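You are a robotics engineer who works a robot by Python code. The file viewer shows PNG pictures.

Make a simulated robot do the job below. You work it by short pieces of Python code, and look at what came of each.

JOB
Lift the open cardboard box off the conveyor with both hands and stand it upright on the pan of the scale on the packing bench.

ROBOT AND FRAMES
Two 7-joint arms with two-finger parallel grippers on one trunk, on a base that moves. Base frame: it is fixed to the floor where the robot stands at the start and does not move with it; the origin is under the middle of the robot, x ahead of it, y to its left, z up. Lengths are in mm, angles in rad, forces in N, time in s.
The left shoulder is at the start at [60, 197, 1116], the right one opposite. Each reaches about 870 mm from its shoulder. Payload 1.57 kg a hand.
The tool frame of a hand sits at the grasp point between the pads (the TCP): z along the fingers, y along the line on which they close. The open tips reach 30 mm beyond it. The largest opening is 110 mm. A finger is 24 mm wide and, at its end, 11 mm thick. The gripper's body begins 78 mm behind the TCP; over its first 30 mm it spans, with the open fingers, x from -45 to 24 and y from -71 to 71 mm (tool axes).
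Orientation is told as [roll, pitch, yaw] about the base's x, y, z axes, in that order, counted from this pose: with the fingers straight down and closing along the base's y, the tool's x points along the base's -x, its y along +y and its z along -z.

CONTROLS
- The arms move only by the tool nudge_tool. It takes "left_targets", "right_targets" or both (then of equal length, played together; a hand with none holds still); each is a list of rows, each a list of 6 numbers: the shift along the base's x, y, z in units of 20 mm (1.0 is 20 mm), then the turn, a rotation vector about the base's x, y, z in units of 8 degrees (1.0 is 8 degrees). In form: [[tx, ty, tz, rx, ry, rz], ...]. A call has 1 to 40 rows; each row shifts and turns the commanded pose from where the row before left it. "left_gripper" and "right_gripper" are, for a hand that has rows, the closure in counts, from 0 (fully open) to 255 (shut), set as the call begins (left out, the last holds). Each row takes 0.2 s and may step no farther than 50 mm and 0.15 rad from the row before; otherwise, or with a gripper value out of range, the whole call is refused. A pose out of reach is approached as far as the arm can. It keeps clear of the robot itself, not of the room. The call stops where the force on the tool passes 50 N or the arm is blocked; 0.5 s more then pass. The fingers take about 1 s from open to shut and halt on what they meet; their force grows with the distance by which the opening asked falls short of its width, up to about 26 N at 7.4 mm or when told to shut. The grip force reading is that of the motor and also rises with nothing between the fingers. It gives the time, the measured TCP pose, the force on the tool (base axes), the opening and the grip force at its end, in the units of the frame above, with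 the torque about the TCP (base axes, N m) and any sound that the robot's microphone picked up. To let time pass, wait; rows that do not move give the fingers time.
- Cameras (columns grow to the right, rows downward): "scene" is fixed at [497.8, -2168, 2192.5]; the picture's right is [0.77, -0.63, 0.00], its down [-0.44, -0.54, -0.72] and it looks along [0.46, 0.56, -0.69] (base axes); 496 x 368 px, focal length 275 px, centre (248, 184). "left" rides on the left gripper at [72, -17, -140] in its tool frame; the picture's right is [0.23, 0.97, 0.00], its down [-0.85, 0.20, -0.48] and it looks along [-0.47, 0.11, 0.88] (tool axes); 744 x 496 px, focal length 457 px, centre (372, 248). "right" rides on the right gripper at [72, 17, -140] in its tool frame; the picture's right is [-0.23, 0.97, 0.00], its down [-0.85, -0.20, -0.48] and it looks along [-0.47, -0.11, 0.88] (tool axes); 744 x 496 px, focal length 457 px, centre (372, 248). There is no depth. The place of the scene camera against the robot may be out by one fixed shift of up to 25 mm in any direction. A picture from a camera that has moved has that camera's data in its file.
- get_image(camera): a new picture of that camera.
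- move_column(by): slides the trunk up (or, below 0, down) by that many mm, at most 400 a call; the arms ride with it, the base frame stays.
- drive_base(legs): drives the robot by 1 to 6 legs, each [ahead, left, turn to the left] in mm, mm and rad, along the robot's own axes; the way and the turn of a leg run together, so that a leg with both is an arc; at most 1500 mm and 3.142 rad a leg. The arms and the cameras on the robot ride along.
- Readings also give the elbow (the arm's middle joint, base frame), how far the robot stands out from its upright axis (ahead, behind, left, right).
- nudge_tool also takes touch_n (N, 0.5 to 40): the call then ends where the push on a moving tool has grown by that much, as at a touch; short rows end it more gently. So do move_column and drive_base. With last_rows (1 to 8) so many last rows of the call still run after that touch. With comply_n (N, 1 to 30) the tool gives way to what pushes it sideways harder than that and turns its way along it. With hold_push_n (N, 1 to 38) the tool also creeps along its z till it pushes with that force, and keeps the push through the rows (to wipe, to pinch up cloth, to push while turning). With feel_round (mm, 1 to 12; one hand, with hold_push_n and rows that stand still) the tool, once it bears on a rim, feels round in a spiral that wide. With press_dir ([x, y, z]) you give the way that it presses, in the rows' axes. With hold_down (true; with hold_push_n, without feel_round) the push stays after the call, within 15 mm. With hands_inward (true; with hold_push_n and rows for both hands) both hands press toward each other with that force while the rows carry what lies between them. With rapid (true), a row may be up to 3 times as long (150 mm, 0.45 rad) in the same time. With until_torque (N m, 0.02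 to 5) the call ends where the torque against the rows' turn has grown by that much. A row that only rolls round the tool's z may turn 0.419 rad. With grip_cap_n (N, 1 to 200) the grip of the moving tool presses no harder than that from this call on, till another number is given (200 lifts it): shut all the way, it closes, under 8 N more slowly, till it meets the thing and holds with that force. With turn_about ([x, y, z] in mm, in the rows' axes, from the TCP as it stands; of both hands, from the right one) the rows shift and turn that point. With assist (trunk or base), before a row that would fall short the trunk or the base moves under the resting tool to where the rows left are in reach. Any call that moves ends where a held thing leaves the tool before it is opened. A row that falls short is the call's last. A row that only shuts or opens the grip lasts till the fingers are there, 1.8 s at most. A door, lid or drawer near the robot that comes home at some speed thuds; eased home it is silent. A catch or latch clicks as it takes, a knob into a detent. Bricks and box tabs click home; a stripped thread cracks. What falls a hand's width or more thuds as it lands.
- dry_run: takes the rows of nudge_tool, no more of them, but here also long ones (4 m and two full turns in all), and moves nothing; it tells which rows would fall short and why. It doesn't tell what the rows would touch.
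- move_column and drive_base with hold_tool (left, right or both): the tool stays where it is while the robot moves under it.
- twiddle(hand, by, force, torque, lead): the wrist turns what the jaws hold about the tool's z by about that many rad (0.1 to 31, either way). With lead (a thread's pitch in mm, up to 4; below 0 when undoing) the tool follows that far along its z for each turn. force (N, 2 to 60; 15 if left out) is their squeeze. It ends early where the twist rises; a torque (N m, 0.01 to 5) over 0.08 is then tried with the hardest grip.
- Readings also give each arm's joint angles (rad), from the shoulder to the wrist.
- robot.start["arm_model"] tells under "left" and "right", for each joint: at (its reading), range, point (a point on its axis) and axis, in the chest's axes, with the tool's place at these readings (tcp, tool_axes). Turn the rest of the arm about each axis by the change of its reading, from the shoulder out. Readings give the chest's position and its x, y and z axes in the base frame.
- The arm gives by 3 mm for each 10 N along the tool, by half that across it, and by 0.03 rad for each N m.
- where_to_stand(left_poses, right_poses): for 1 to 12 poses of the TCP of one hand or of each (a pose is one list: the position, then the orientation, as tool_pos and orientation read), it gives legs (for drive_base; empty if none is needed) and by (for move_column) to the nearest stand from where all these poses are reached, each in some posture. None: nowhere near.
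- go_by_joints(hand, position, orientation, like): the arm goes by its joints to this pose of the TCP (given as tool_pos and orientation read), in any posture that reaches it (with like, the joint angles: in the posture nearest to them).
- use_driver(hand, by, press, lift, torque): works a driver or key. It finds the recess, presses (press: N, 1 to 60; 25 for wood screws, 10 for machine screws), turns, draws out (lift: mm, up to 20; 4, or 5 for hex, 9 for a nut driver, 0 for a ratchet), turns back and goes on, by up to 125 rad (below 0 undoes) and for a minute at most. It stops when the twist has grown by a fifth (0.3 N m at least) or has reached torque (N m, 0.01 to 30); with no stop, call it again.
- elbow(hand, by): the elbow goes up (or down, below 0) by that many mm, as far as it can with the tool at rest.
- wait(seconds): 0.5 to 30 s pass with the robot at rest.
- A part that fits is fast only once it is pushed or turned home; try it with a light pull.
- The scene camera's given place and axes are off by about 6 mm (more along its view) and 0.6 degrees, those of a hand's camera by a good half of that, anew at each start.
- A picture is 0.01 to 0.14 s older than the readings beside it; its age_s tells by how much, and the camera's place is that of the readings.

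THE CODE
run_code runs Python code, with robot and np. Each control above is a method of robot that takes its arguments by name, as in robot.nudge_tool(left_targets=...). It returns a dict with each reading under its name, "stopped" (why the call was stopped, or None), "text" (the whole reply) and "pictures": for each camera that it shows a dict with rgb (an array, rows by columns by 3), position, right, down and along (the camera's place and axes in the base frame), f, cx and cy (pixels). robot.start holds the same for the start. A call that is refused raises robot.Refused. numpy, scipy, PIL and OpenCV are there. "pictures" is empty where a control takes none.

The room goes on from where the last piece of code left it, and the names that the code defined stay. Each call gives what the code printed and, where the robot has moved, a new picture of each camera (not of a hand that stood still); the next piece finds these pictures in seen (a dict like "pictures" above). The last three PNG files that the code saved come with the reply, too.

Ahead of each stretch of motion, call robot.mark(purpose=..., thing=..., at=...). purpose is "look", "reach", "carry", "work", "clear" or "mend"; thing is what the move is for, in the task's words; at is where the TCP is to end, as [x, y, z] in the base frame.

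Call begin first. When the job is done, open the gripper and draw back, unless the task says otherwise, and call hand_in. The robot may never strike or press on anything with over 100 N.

Request:
begin()

```text
The code runs in /workdir/runs/start0.
t: 0.0
left_tool_pos: [363.5, 467.0, 937.1]
left_orientation: [-0.002, 0.001, 0.001]
left_force: [-0.2, -0.3, 0.6]
left_ft_torque: [-0.03, 0.02, 0.0]
left_grip_width: 110.0
left_grasp_force: 0.0
left_joint angles: [0.73, 0.442, 0.005, 1.939, -0.003, 0.761, -0.724]
left_elbow: [183.8, 306.0, 1384.4]
right_tool_pos: [380.0, 38.5, 984.9]
right_orientation: [-0.003, 0.001, 0.0]
right_force: [-0.2, -0.4, -0.9]
right_ft_torque: [0.02, -0.05, 0.01]
right_grip_width: 110.0
right_grasp_force: 0.0
right_joint angles: [-0.38, 0.339, 0.3, 1.934, -0.127, 0.887, 0.745]
right_elbow: [180.7, -139.3, 1397.7]
trunk travel left (down, up): [-611.0, 379.0]
robot x, y, heading: [-2.8, 2.4, 0.004]
stands out: [434.0, 290.0, 538.0, 283.0]
chest position: [2.4, 2.6, 1116.3]
chest axes: [[1.0, 0.0, -0.0017], [0.0, 1.0, -0.0017], [0.0017, 0.0017, 1.0]]
at 0 s; pictures: scene, right, left
```

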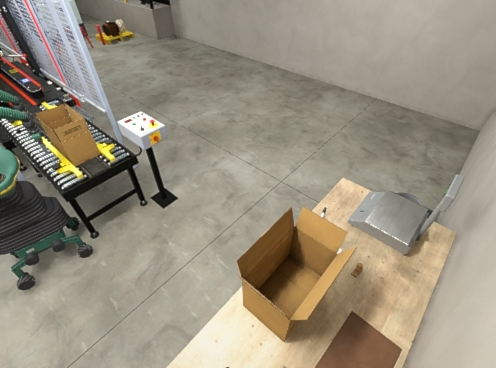

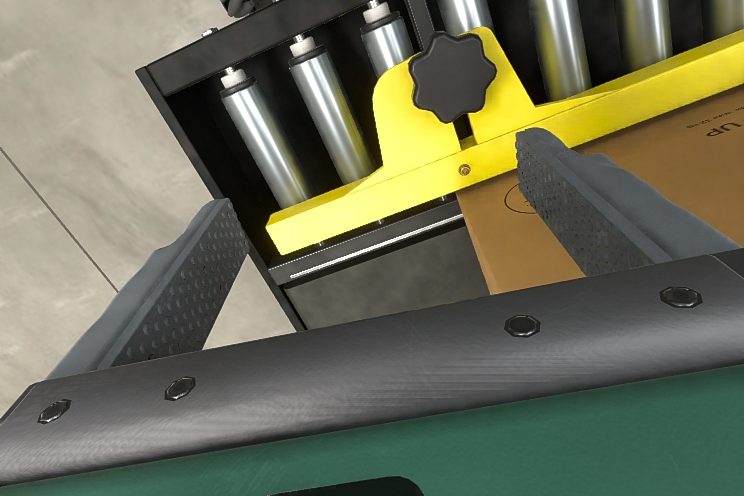

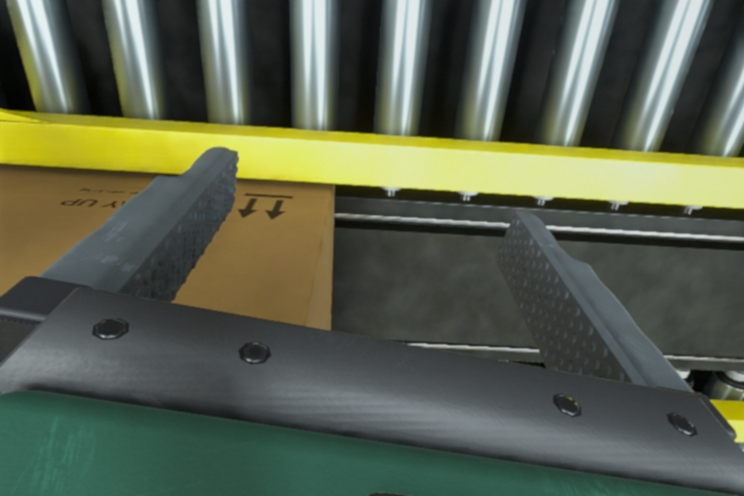

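```python
from PIL import Image
import json
print(robot.start.keys())
P=robot.start['pictures']
for k,p in P.items():
    print(k,{a:b for a,b in p.items() if a!='rgb'})
s=P['scene']['rgb']
Image.fromarray(s).resize((1488,1104),Image.LANCZOS).save('s.png')
Image.fromarray(s[60:300,0:200]).resize((1200,1440),Image.LANCZOS).save('s1.png')
Image.fromarray(s[160:368,220:496]).resize((1380,1040),Image.LANCZOS).save('s2.png')
print(robot.start['arm_model'])
print(robot.start['text'])
```

```text
dict_keys(['stopped', 'text', 't', 'left_tool_pos', 'left_orientation', 'left_force', 'left_ft_torque', 'left_grip_width', 'left_grasp_force', 'left_joint angles', 'left_elbow', 'right_tool_pos', 'right_orientation', 'right_force', 'right_ft_torque', 'right_grip_width', 'right_grasp_force', 'right_joint angles', 'right_elbow', 'trunk travel left (down, up)', 'robot x, y, heading', 'stands out', 'chest position', 'chest axes', 'pictures', 'arm_model'])
scene {'position': array([  497.8, -2168. ,  2192.5]), 'right': array([ 0.7738, -0.6335,  0.    ]), 'down': array([-0.4401, -0.5376, -0.7193]), 'along': array([ 0.4556,  0.5566, -0.6947]), 'f': 274.7, 'cx': 248.0, 'cy': 184.0, 'age_s': 0.121}
right {'position': array([ 307.6,   56.6, 1124.7]), 'right': array([ 0.2286,  0.9735, -0.001 ]), 'down': array([ 0.8561, -0.2007,  0.4762]), 'along': array([ 0.4634, -0.1098, -0.8793]), 'f': 457.1, 'cx': 372.0, 'cy': 248.0, 'age_s': 0.038}
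left {'position': array([ 292.4,  451.7, 1077.1]), 'right': array([-0.2288,  0.9735, -0.0018]), 'down': array([0.8553, 0.2018, 0.4772]), 'along': array([ 0.465 ,  0.1076, -0.8788]), 'f': 457.1, 'cx': 372.0, 'cy': 248.0, 'age_s': 0.021}
{'left': {'at': [0.73007, 0.44122, 0.00471, 1.93889, -0.00297, 0.76027, -0.72361], 'range': [[-2.25147, 2.25147], [-0.31416, 2.70526], [-2.56563, 2.56563], [0.03491, 2.56563], [-2.86234, 2.86234], [-2.00713, 2.00713], [-3.00197, 3.00197]], 'point': [[58.2, 195.4, -98.6], [58.1, 195.2, 1.4], [87.6, 221.6, 85.8], [180.5, 304.5, 267.5], [250.9, 366.9, 220.6], [359.9, 463.3, 68.7], [360.1, 463.5, -1.3]], 'axis': [[-0.0017, -0.0017, 1.0], [-0.6669, 0.7451, 0.0001], [-0.3166, -0.2832, -0.9053], [-0.6638, 0.7479, -0.0019], [-0.5183, -0.4582, 0.7221], [-0.6621, 0.7494, 0.0003], [-0.0026, -0.0026, 1.0]], 'slides': [False, False, False, False, False, False, False], 'tcp': [360.6, 464.0, -174.3], 'tool_axes': [[-1.0, 0.0, -0.0026], [0.0, 1.0, 0.0026], [0.0026, 0.0026, -1.0]]}, 'right': {'at': [-0.38083, 0.33877, 0.30037, 1.9333, -0.12741, 0.88663, 0.74543], 'range': [[-2.25147, 2.25147], [-0.31416, 2.70526], [-2.56563, 2.56563], [0.03491, 2.56563], [-2.86234, 2.86234], [-2.00713, 2.00713], [-3.00197, 3.00197]], 'point': [[58.2, -199.0, -99.3], [58.1, -199.1, 0.7], [86.7, -187.8, 88.7], [179.2, -139.6, 282.7], [255.0, -75.7, 247.8], [375.1, 35.2, 115.4], [375.3, 35.4, 45.4]], 'axis': [[0.0017, 0.0017, -1.0], [-0.3717, 0.9284, 0.001], [0.3068, 0.1219, 0.9439], [-0.6143, 0.7829, 0.0986], [0.5709, 0.5273, -0.6294], [-0.6785, 0.7346, -0.0001], [0.0025, 0.0022, -1.0]], 'slides': [False, False, False, False, False, False, False], 'tcp': [375.7, 35.8, -127.6], 'tool_axes': [[-1.0, -0.0003, -0.0025], [-0.0003, 1.0, 0.0022], [0.0025, 0.0022, -1.0]]}}
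t: 0.0
left_tool_pos: [363.5, 467.0, 937.1]
left_orientation: [-0.002, 0.001, 0.001]
left_force: [-0.2, -0.3, 0.6]
left_ft_torque: [-0.03, 0.02, 0.0]
left_grip_width: 110.0
left_grasp_force: 0.0
left_joint angles: [0.73, 0.442, 0.005, 1.939, -0.003, 0.761, -0.724]
left_elbow: [183.8, 306.0, 1384.4]
right_tool_pos: [380.0, 38.5, 984.9]
right_orientation: [-0.003, 0.001, 0.0]
right_force: [-0.2, -0.4, -0.9]
right_ft_torque: [0.02, -0.05, 0.01]
right_grip_width: 110.0
right_grasp_force: 0.0
right_joint angles: [-0.38, 0.339, 0.3, 1.934, -0.127, 0.887, 0.745]
right_elbow: [180.7, -139.3, 1397.7]
trunk travel left (down, up): [-611.0, 379.0]
robot x, y, heading: [-2.8, 2.4, 0.004]
stands out: [434.0, 290.0, 538.0, 283.0]
chest position: [2.4, 2.6, 1116.3]
chest axes: [[1.0, 0.0, -0.0017], [0.0, 1.0, -0.0017], [0.0017, 0.0017, 1.0]]
at 0 s; pictures: s.png, s1.png, s2.png
```

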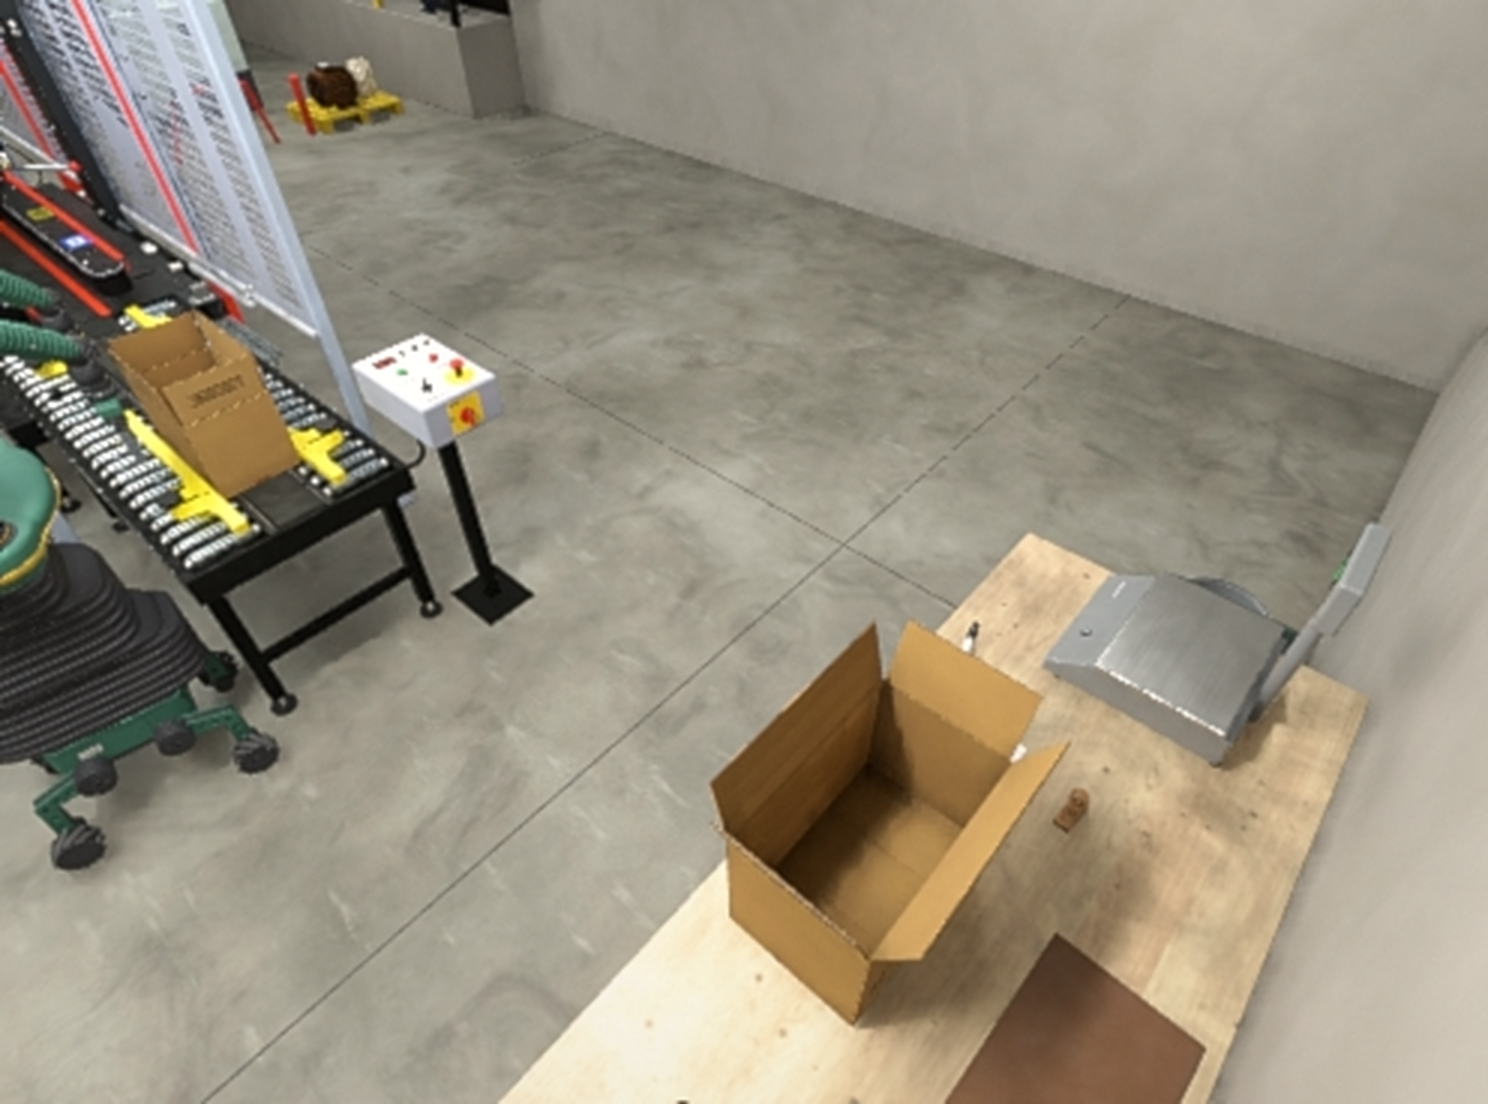

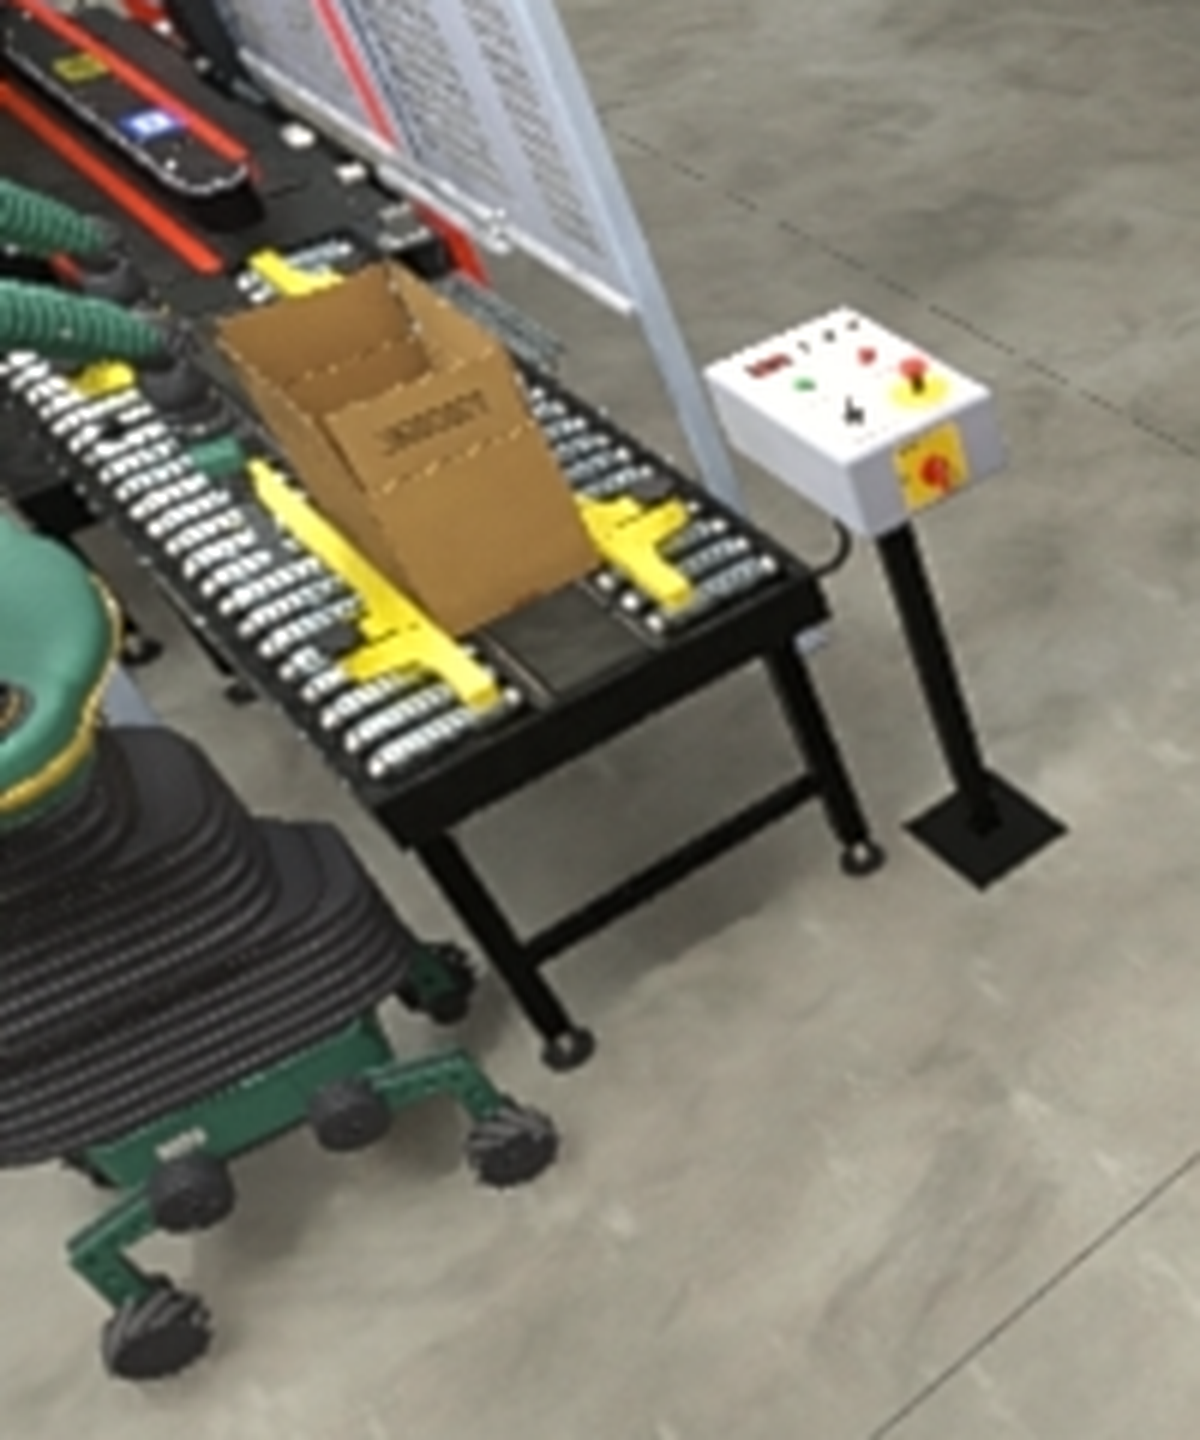

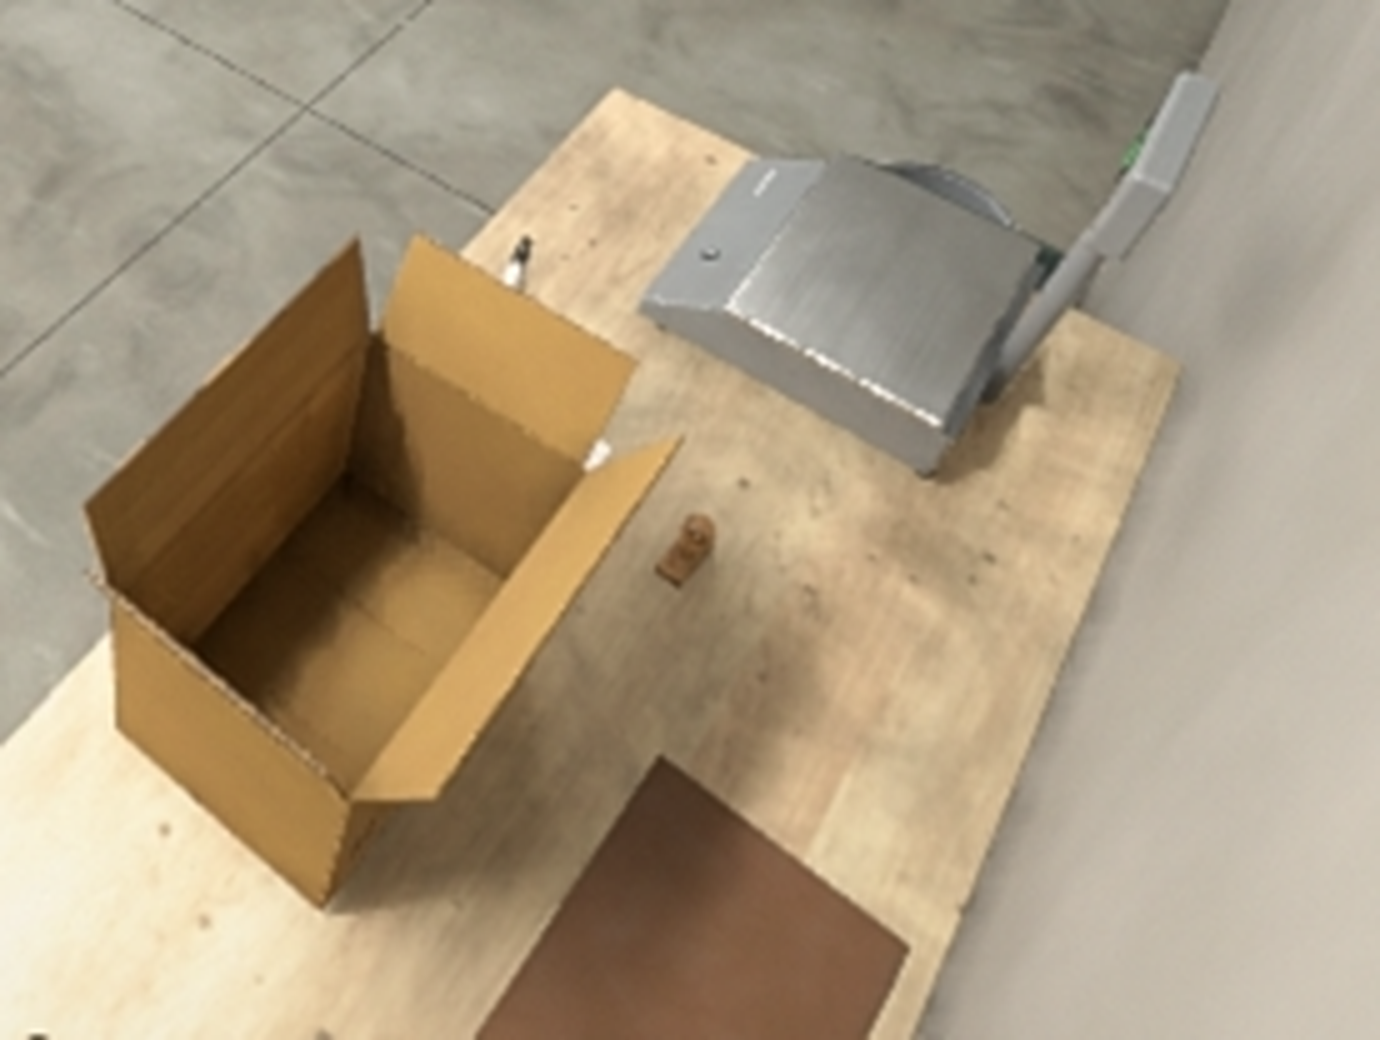

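```python
import cv2
from PIL import ImageDraw
def avg(cam,n=8):
    ims=[robot.get_image(camera=cam)['pictures'][cam] for _ in range(n)]
    p=dict(ims[-1]); p['rgb']=np.mean([i['rgb'].astype(float) for i in ims],0).round().astype(np.uint8); return p
def ray(p,u,v):
    d=np.array(p['along'])+(u-p['cx'])/p['f']*np.array(p['right'])+(v-p['cy'])/p['f']*np.array(p['down'])
    return np.array(p['position'],float),d/np.linalg.norm(d)
def hit(p,u,v,val,ax=2):
    o,d=ray(p,u,v); return o+d*(val-o[ax])/d[ax]
def proj(p,X):
    r=np.array(X,float)-p['position']; z=r@p['along']
    return np.array([p['cx']+p['f']*(r@p['right'])/z,p['cy']+p['f']*(r@p['down'])/z])
def tri(*obs):
    A=np.zeros((3,3));b=np.zeros(3);R=[ray(*o) for o in obs]
    for o,d in R:
        M=np.eye(3)-np.outer(d,d);A+=M;b+=M@o
    X=np.linalg.solve(A,b)
    return X,[round(float(np.linalg.norm(np.cross(X-o,d))),1) for o,d in R]
def crop(p,u0,v0,u1,v1,k,name,step=10,pts=None,lines=None,gain=1.0):
    a=np.clip(p['rgb'][v0:v1,u0:u1].astype(float)*gain,0,255).astype(np.uint8)
    im=Image.fromarray(a).resize((int((u1-u0)*k),int((v1-v0)*k)),Image.BICUBIC)
    d=ImageDraw.Draw(im)
    f=lambda q:((q[0]-u0)*k,(q[1]-v0)*k)   # continuous coords: pixel i spans i..i+1
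    if step:
        for u in range(-(-u0//step)*step,u1,step):
            d.line([(f((u,0))[0],0),(f((u,0))[0],8)],fill=(255,0,255)); d.text((f((u,0))[0]+2,8),str(u),fill=(255,0,255))
            for v in range(-(-v0//step)*step,v1,step):
                x,y=f((u,v)); d.ellipse([x-1,y-1,x+1,y+1],fill=(255,0,255))
        for v in range(-(-v0//step)*step,v1,step):
            d.line([(0,f((0,v))[1]),(8,f((0,v))[1])],fill=(255,0,255)); d.text((10,f((0,v))[1]-4),str(v),fill=(255,0,255))
    for X in (pts or []):
        x,y=f(proj(p,X)); d.ellipse([x-3,y-3,x+3,y+3],outline=(0,255,255))
    for A,B in (lines or []):
        d.line([f(proj(p,A)),f(proj(p,B))],fill=(0,255,255))
    im.save(name)
np.set_printoptions(precision=1,suppress=True)
S0=avg('scene',12);L0=avg('left',3);R0=avg('right',3)
crop(S0,20,90,130,190,11,'a.png')
crop(L0,0,0,744,496,2,'b.png',50,gain=1.3)
crop(R0,0,0,744,496,2,'c.png',50)
```

```text
at 0 s; pictures: a.png, b.png, c.png
```

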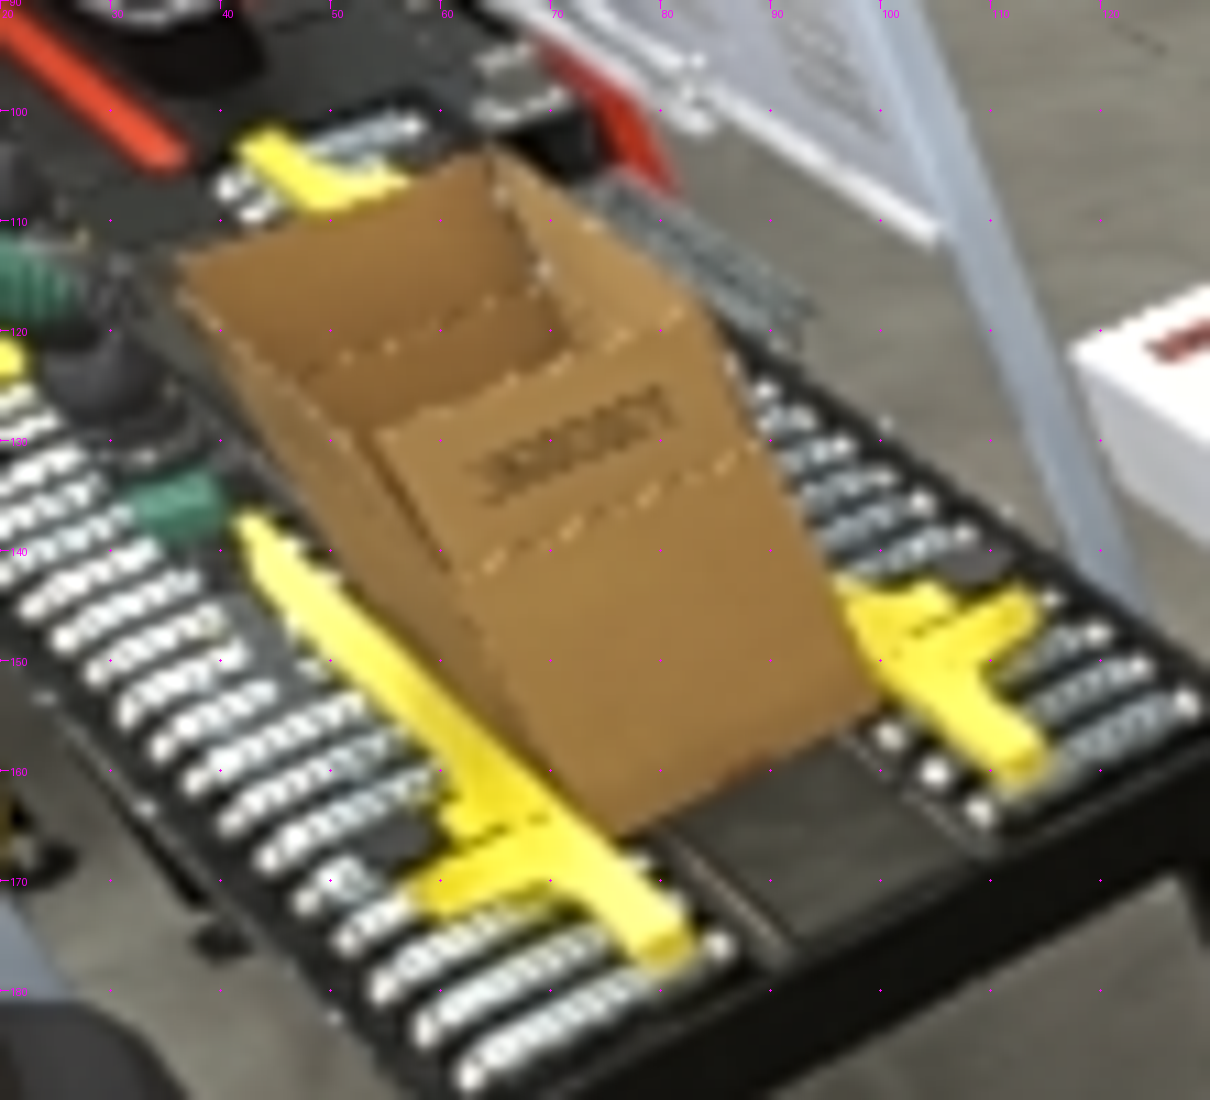

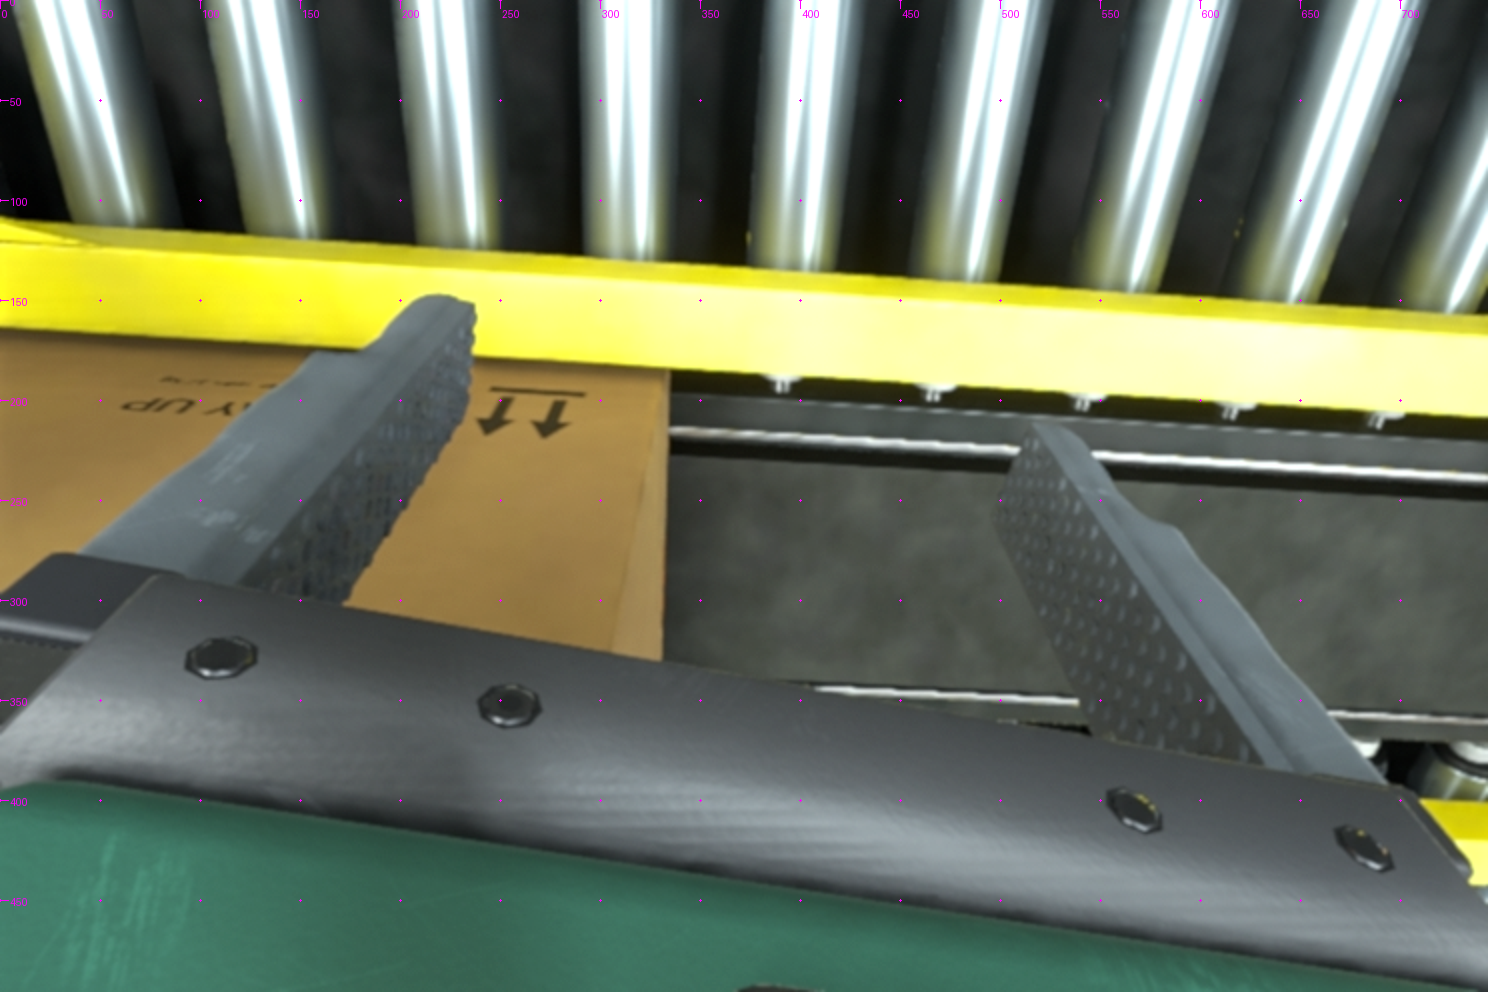

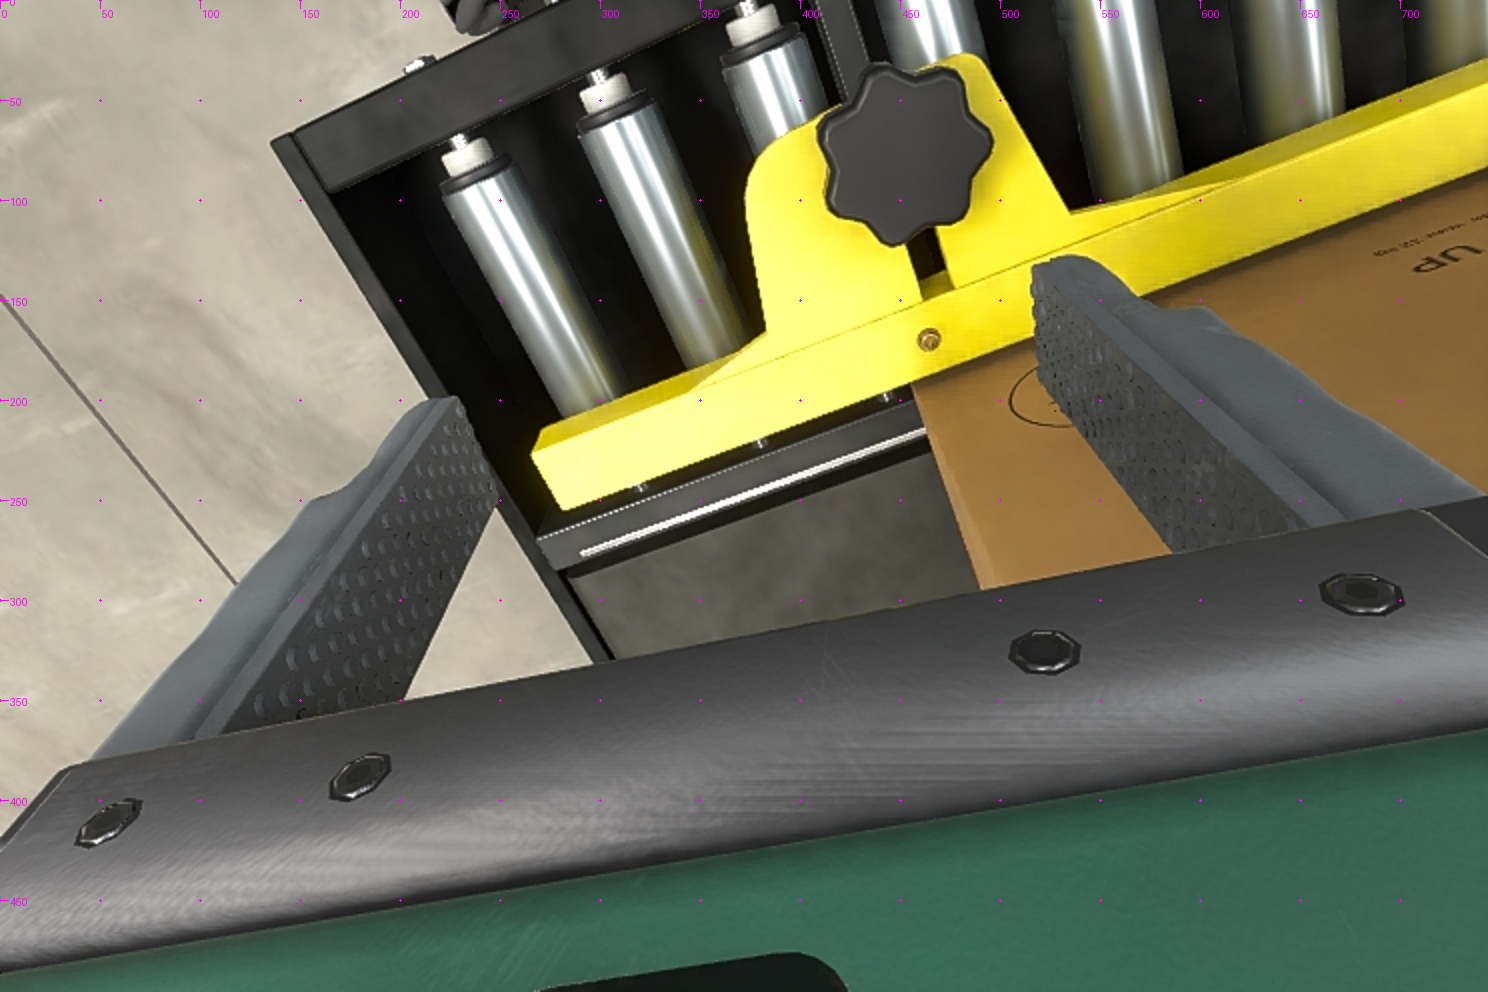

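```python
crop(L0,40,170,140,230,12,'a.png',10,gain=1.3)
crop(R0,664,90,744,160,14,'b.png',10,gain=1.3)
print('guide end inner',tri((R0,281,255),(S0,83,174.3)))
print('guide end outer',tri((R0,265,227),(S0,77.5,176.3)))
print('P',tri((R0,706,135),(L0,61,203)))
crop(S0,30,150,170,260,9,'c.png')
```

```text
guide end inner (array([507.7, -81.8, 729.7]), [4.5, 4.5])
guide end outer (array([469.5, -85.1, 735.5]), [1.8, 1.8])
P (array([452.2, 275.5, 792.3]), [4.7, 4.7])
at 0 s; pictures: a.png, b.png, c.png
```

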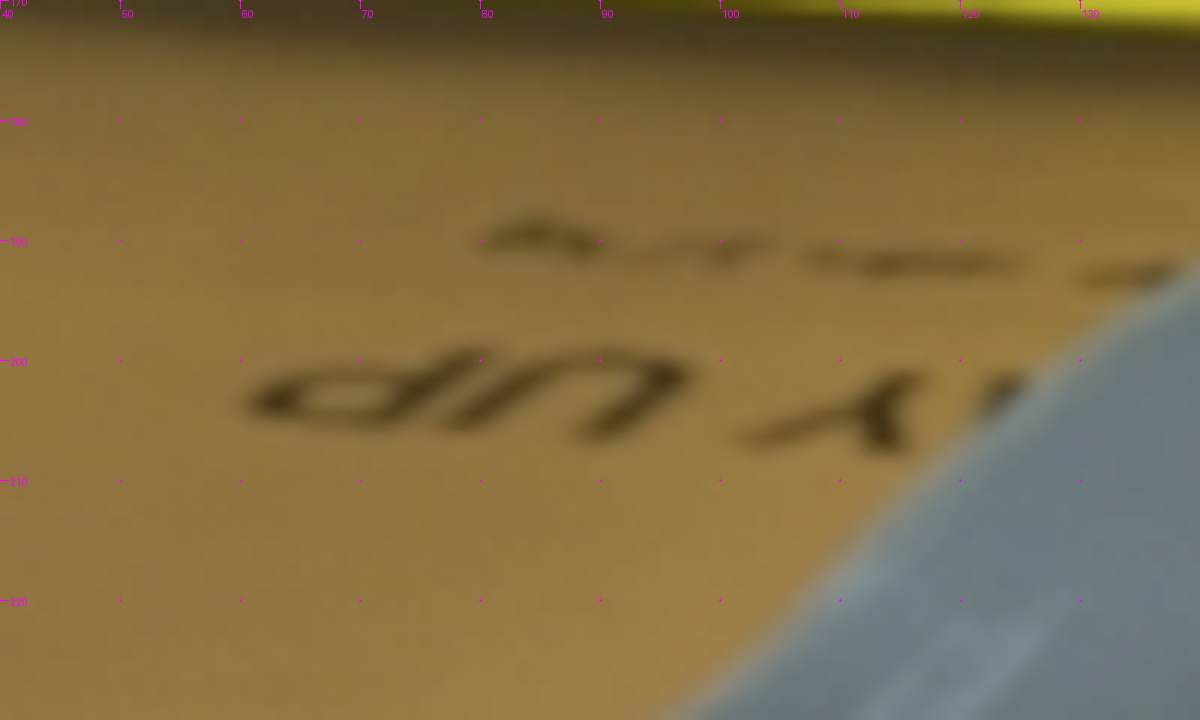

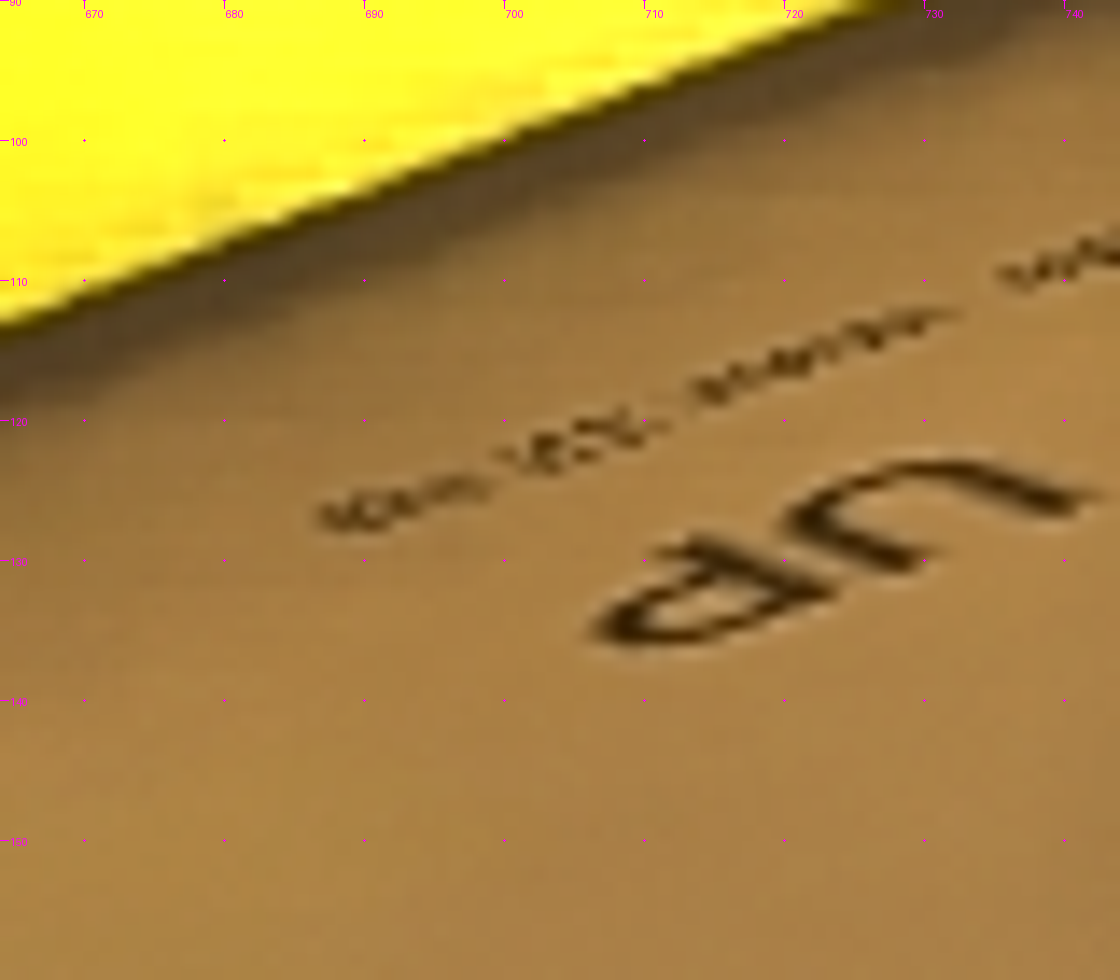

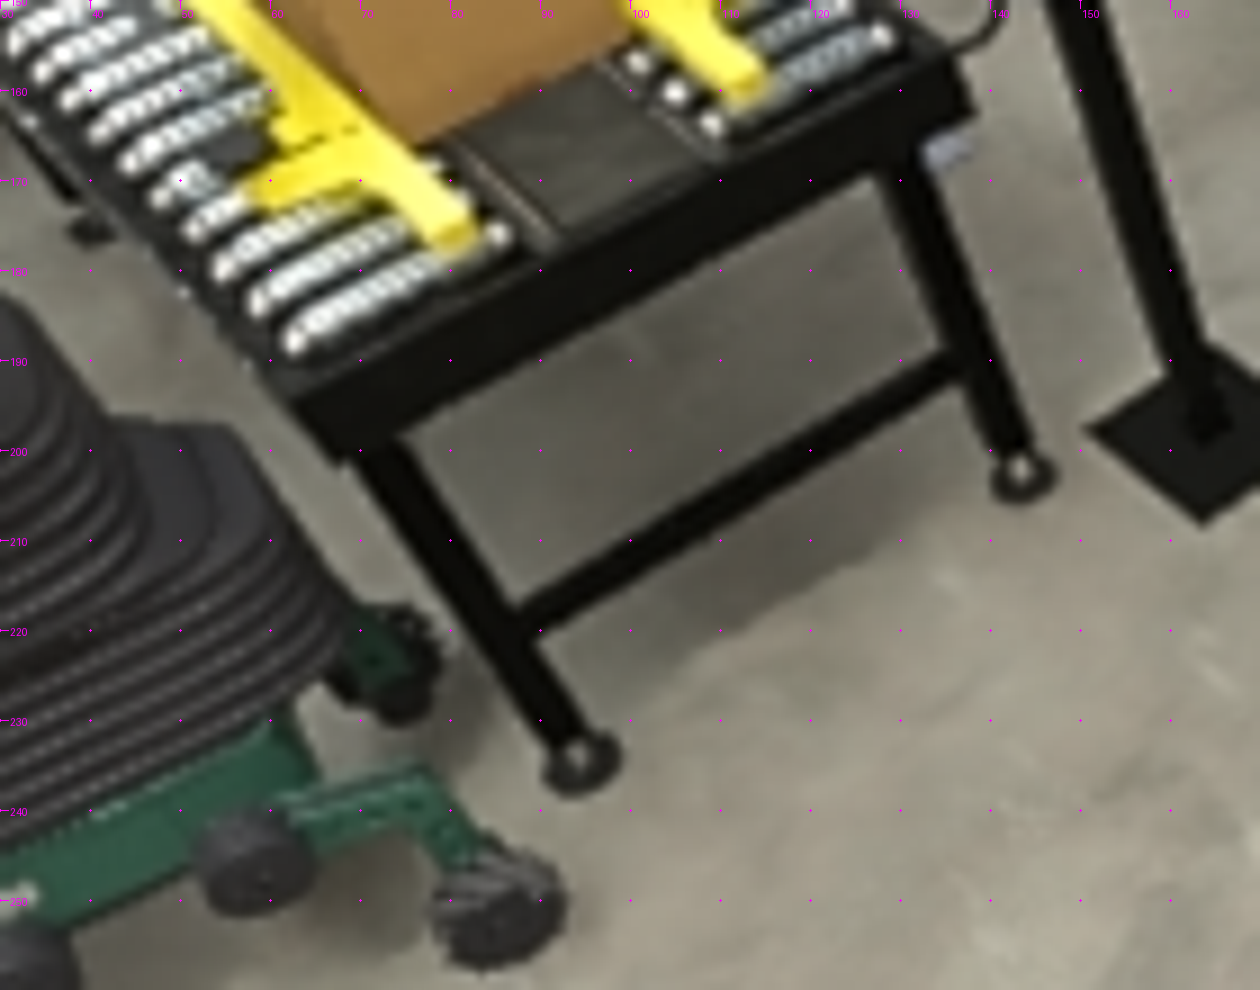

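```python
for z in (700,720,730,750):
    print(z,'R',hit(R0,281,255,z),hit(R0,456,191,z),hit(R0,725,90,z),'L',hit(L0,0,164,z),hit(L0,335,184,z),hit(L0,744,208,z))
print(tri((R0,722.5,132.3),(L0,73,205.3)),tri((R0,741,126),(L0,89,206.3)),tri((R0,687,127),(L0,80.5,190)))
from scipy.optimize import least_squares
def boxpt(q,a,b,z):
    # a: 0 near(robot) wall ..1 far ; b: 0 right end ..1 left end
    x,y,th,L,W=q[:5]
    ex=np.array([np.cos(th),np.sin(th),0]);ey=np.array([-np.sin(th),np.cos(th),0])
    return np.array([x,y,z])+ex*W*(a-.5)+ey*L*(b-.5)
def dline(p,A,B,uv):
    a,b=proj(p,A),proj(p,B);d=(b-a)/np.linalg.norm(b-a);r=np.array(uv)-a
    return d[0]*r[1]-d[1]*r[0]
def res(q):
    z0,H,F=q[5:8];sh=q[8:11]
    S=dict(S0);S['position']=S0['position']+sh
    r=[]
    for (a,b,z,uv,w) in [(1,0,z0,(100,154),1),(0,0,z0+H,(62,143),1),(1,0,z0+H,(89,130.3),1),(0,0,z0+H+F,(53.5,129.5),.4),(1,0,z0+H+F,(83,117.3),.4),(0,1,z0+H+F,(35.5,114),.4),(1,1,z0+H+F,(64,103.3),.4),(1,1,z0+H,(70,115.5),.7)]:
        r+=list(w*(proj(S,boxpt(q,a,b,z))-uv)/.5)
    r.append(dline(S,boxpt(q,0,0,z0),boxpt(q,1,0,z0),(77,165.5))/.5)
    r.append(dline(S,boxpt(q,0,1,z0+H),boxpt(q,1,1,z0+H),(51,122.7))/.5)
    for uv in[(456,192),(491,294)]: r.append(dline(R0,boxpt(q,0,0,700),boxpt(q,0,0,900),uv)/3)
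    for uv in[(335,186),(331,330)]: r.append(dline(L0,boxpt(q,0,1,700),boxpt(q,0,1,900),uv)/3)
    ex=np.array([np.cos(q[2]),np.sin(q[2]),0])
    r.append((np.array([452,275.5,792])-boxpt(q,0,0,0))@ex/4)
    r+=list(sh/18)
    r.append((F-q[4]/2)/5)
    return r
o=least_squares(res,[580,270,.15,330,230,700,200,115,0,0,0]);q=o.x
print(np.round(q,3).tolist(),o.fun)
print([boxpt(q,a,b,q[5]) for a in(0,1) for b in(0,1)])
```

```text
700 R [517.6 -92.8 700. ] [487.9  99.2 700. ] [447.5 345.8 700. ] L [485.4 169.7 700. ] [437.5 451.9 700. ] [375.8 812.5 700. ]
720 R [507.7 -85.8 720. ] [479.4  97.2 720. ] [440.9 332.2 720. ] L [475.2 184.6 720. ] [429.8 451.9 720. ] [371.4 793.4 720. ]
730 R [502.7 -82.2 730. ] [475.2  96.2 730. ] [437.6 325.4 730. ] L [470.1 192.1 730. ] [425.9 451.9 730. ] [369.2 783.8 730. ]
750 R [492.8 -75.2 750. ] [466.7  94.2 750. ] [431.  311.8 750. ] L [459.9 207.1 750. ] [418.3 451.9 750. ] [364.8 764.7 750. ]
(array([451.1, 284.8, 795.1]), [4.2, 4.2]) (array([448.6, 296. , 796.7]), [4.1, 4.1]) (array([452. , 275.4, 769.1]), [4.7, 4.7])
[561.887, 294.97, 0.161, 370.974, 221.445, 705.56, 238.692, 113.986, -8.31, -8.461, -0.0] [ 0.6  0.1 -0.8 -0.5  0.8  1.1  0.7  0.5  0.5  1.  -0.1 -0.5 -0.5  0.1
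 -0.8 -0.2  0.3  0.6 -1.2  1.1  3.5 -2.2 -0.2 -0.5 -0.5 -0.   0.7]
[array([482.3,  94.1, 705.6]), array([422.9, 460.3, 705.6]), array([700.9, 129.6, 705.6]), array([641.4, 495.8, 705.6])]
at 0 s; pictures: none, as the robot has not moved
```

```python
crop(S0,330,160,470,270,10,'a.png')
crop(S0,300,60,496,260,6,'b.png',20)
print('floor wall line',[hit(S0,*uv,0) for uv in[(480,130),(462,168),(438,218)]])
print('floor joints',[hit(S0,*uv,0) for uv in[(68,367),(281,181),(377,98),(170,122),(317,202)]])
print('conv feet',[hit(S0,*uv,10) for uv in[(94.5,235),(143.5,203)]], 'post',hit(S0,164,198,0))
for z in (750,800,850,900,950):
    print(z,[hit(S0,*uv,z) for uv in[(343.5,177.5),(456,232.5),(404,367),(167,367),(405.5,255)]])
```

```text
floor wall line [array([ 5235.6, -1663.7,     0. ]), array([ 4138.7, -1851. ,     0. ]), array([ 3117.2, -2022.8,     0. ])]
floor joints [array([ -145.9, -1022. ,     0. ]), array([2264.2, -615.4,    0. ]), array([4965.6, -172.1,    0. ]), array([1878.4, 1364.9,    0. ]), array([ 2333.6, -1097.4,     0. ])]
conv feet [array([343.6, -31.5,  10. ]), array([881.2,  61.3,  10. ])] post [1087.    -0.8    0. ]
750 [array([ 2062.4, -1424.9,   750. ]), array([ 2189.8, -2199.6,   750. ]), array([ 1237.4, -2366.2,   750. ]), array([  417. , -1694.6,   750. ]), array([ 1784.5, -2078.8,   750. ])]
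800 [array([ 2008.1, -1450.7,   800. ]), array([ 2131.1, -2198.5,   800. ]), array([ 1211.7, -2359.3,   800. ]), array([  419.8, -1711. ,   800. ]), array([ 1739.9, -2081.9,   800. ])]
850 [array([ 1953.9, -1476.5,   850. ]), array([ 2072.5, -2197.4,   850. ]), array([ 1186.1, -2352.5,   850. ]), array([  422.6, -1727.4,   850. ]), array([ 1695.3, -2085. ,   850. ])]
900 [array([ 1899.7, -1502.2,   900. ]), array([ 2013.8, -2196.3,   900. ]), array([ 1160.5, -2345.6,   900. ]), array([  425.4, -1743.8,   900. ]), array([ 1650.7, -2088.1,   900. ])]
950 [array([ 1845.4, -1528. ,   950. ]), array([ 1955.2, -2195.2,   950. ]), array([ 1134.8, -2338.7,   950. ]), array([  428.2, -1760.2,   950. ]), array([ 1606.1, -2091.2,   950. ])]
at 0 s; pictures: a.png, b.png
```

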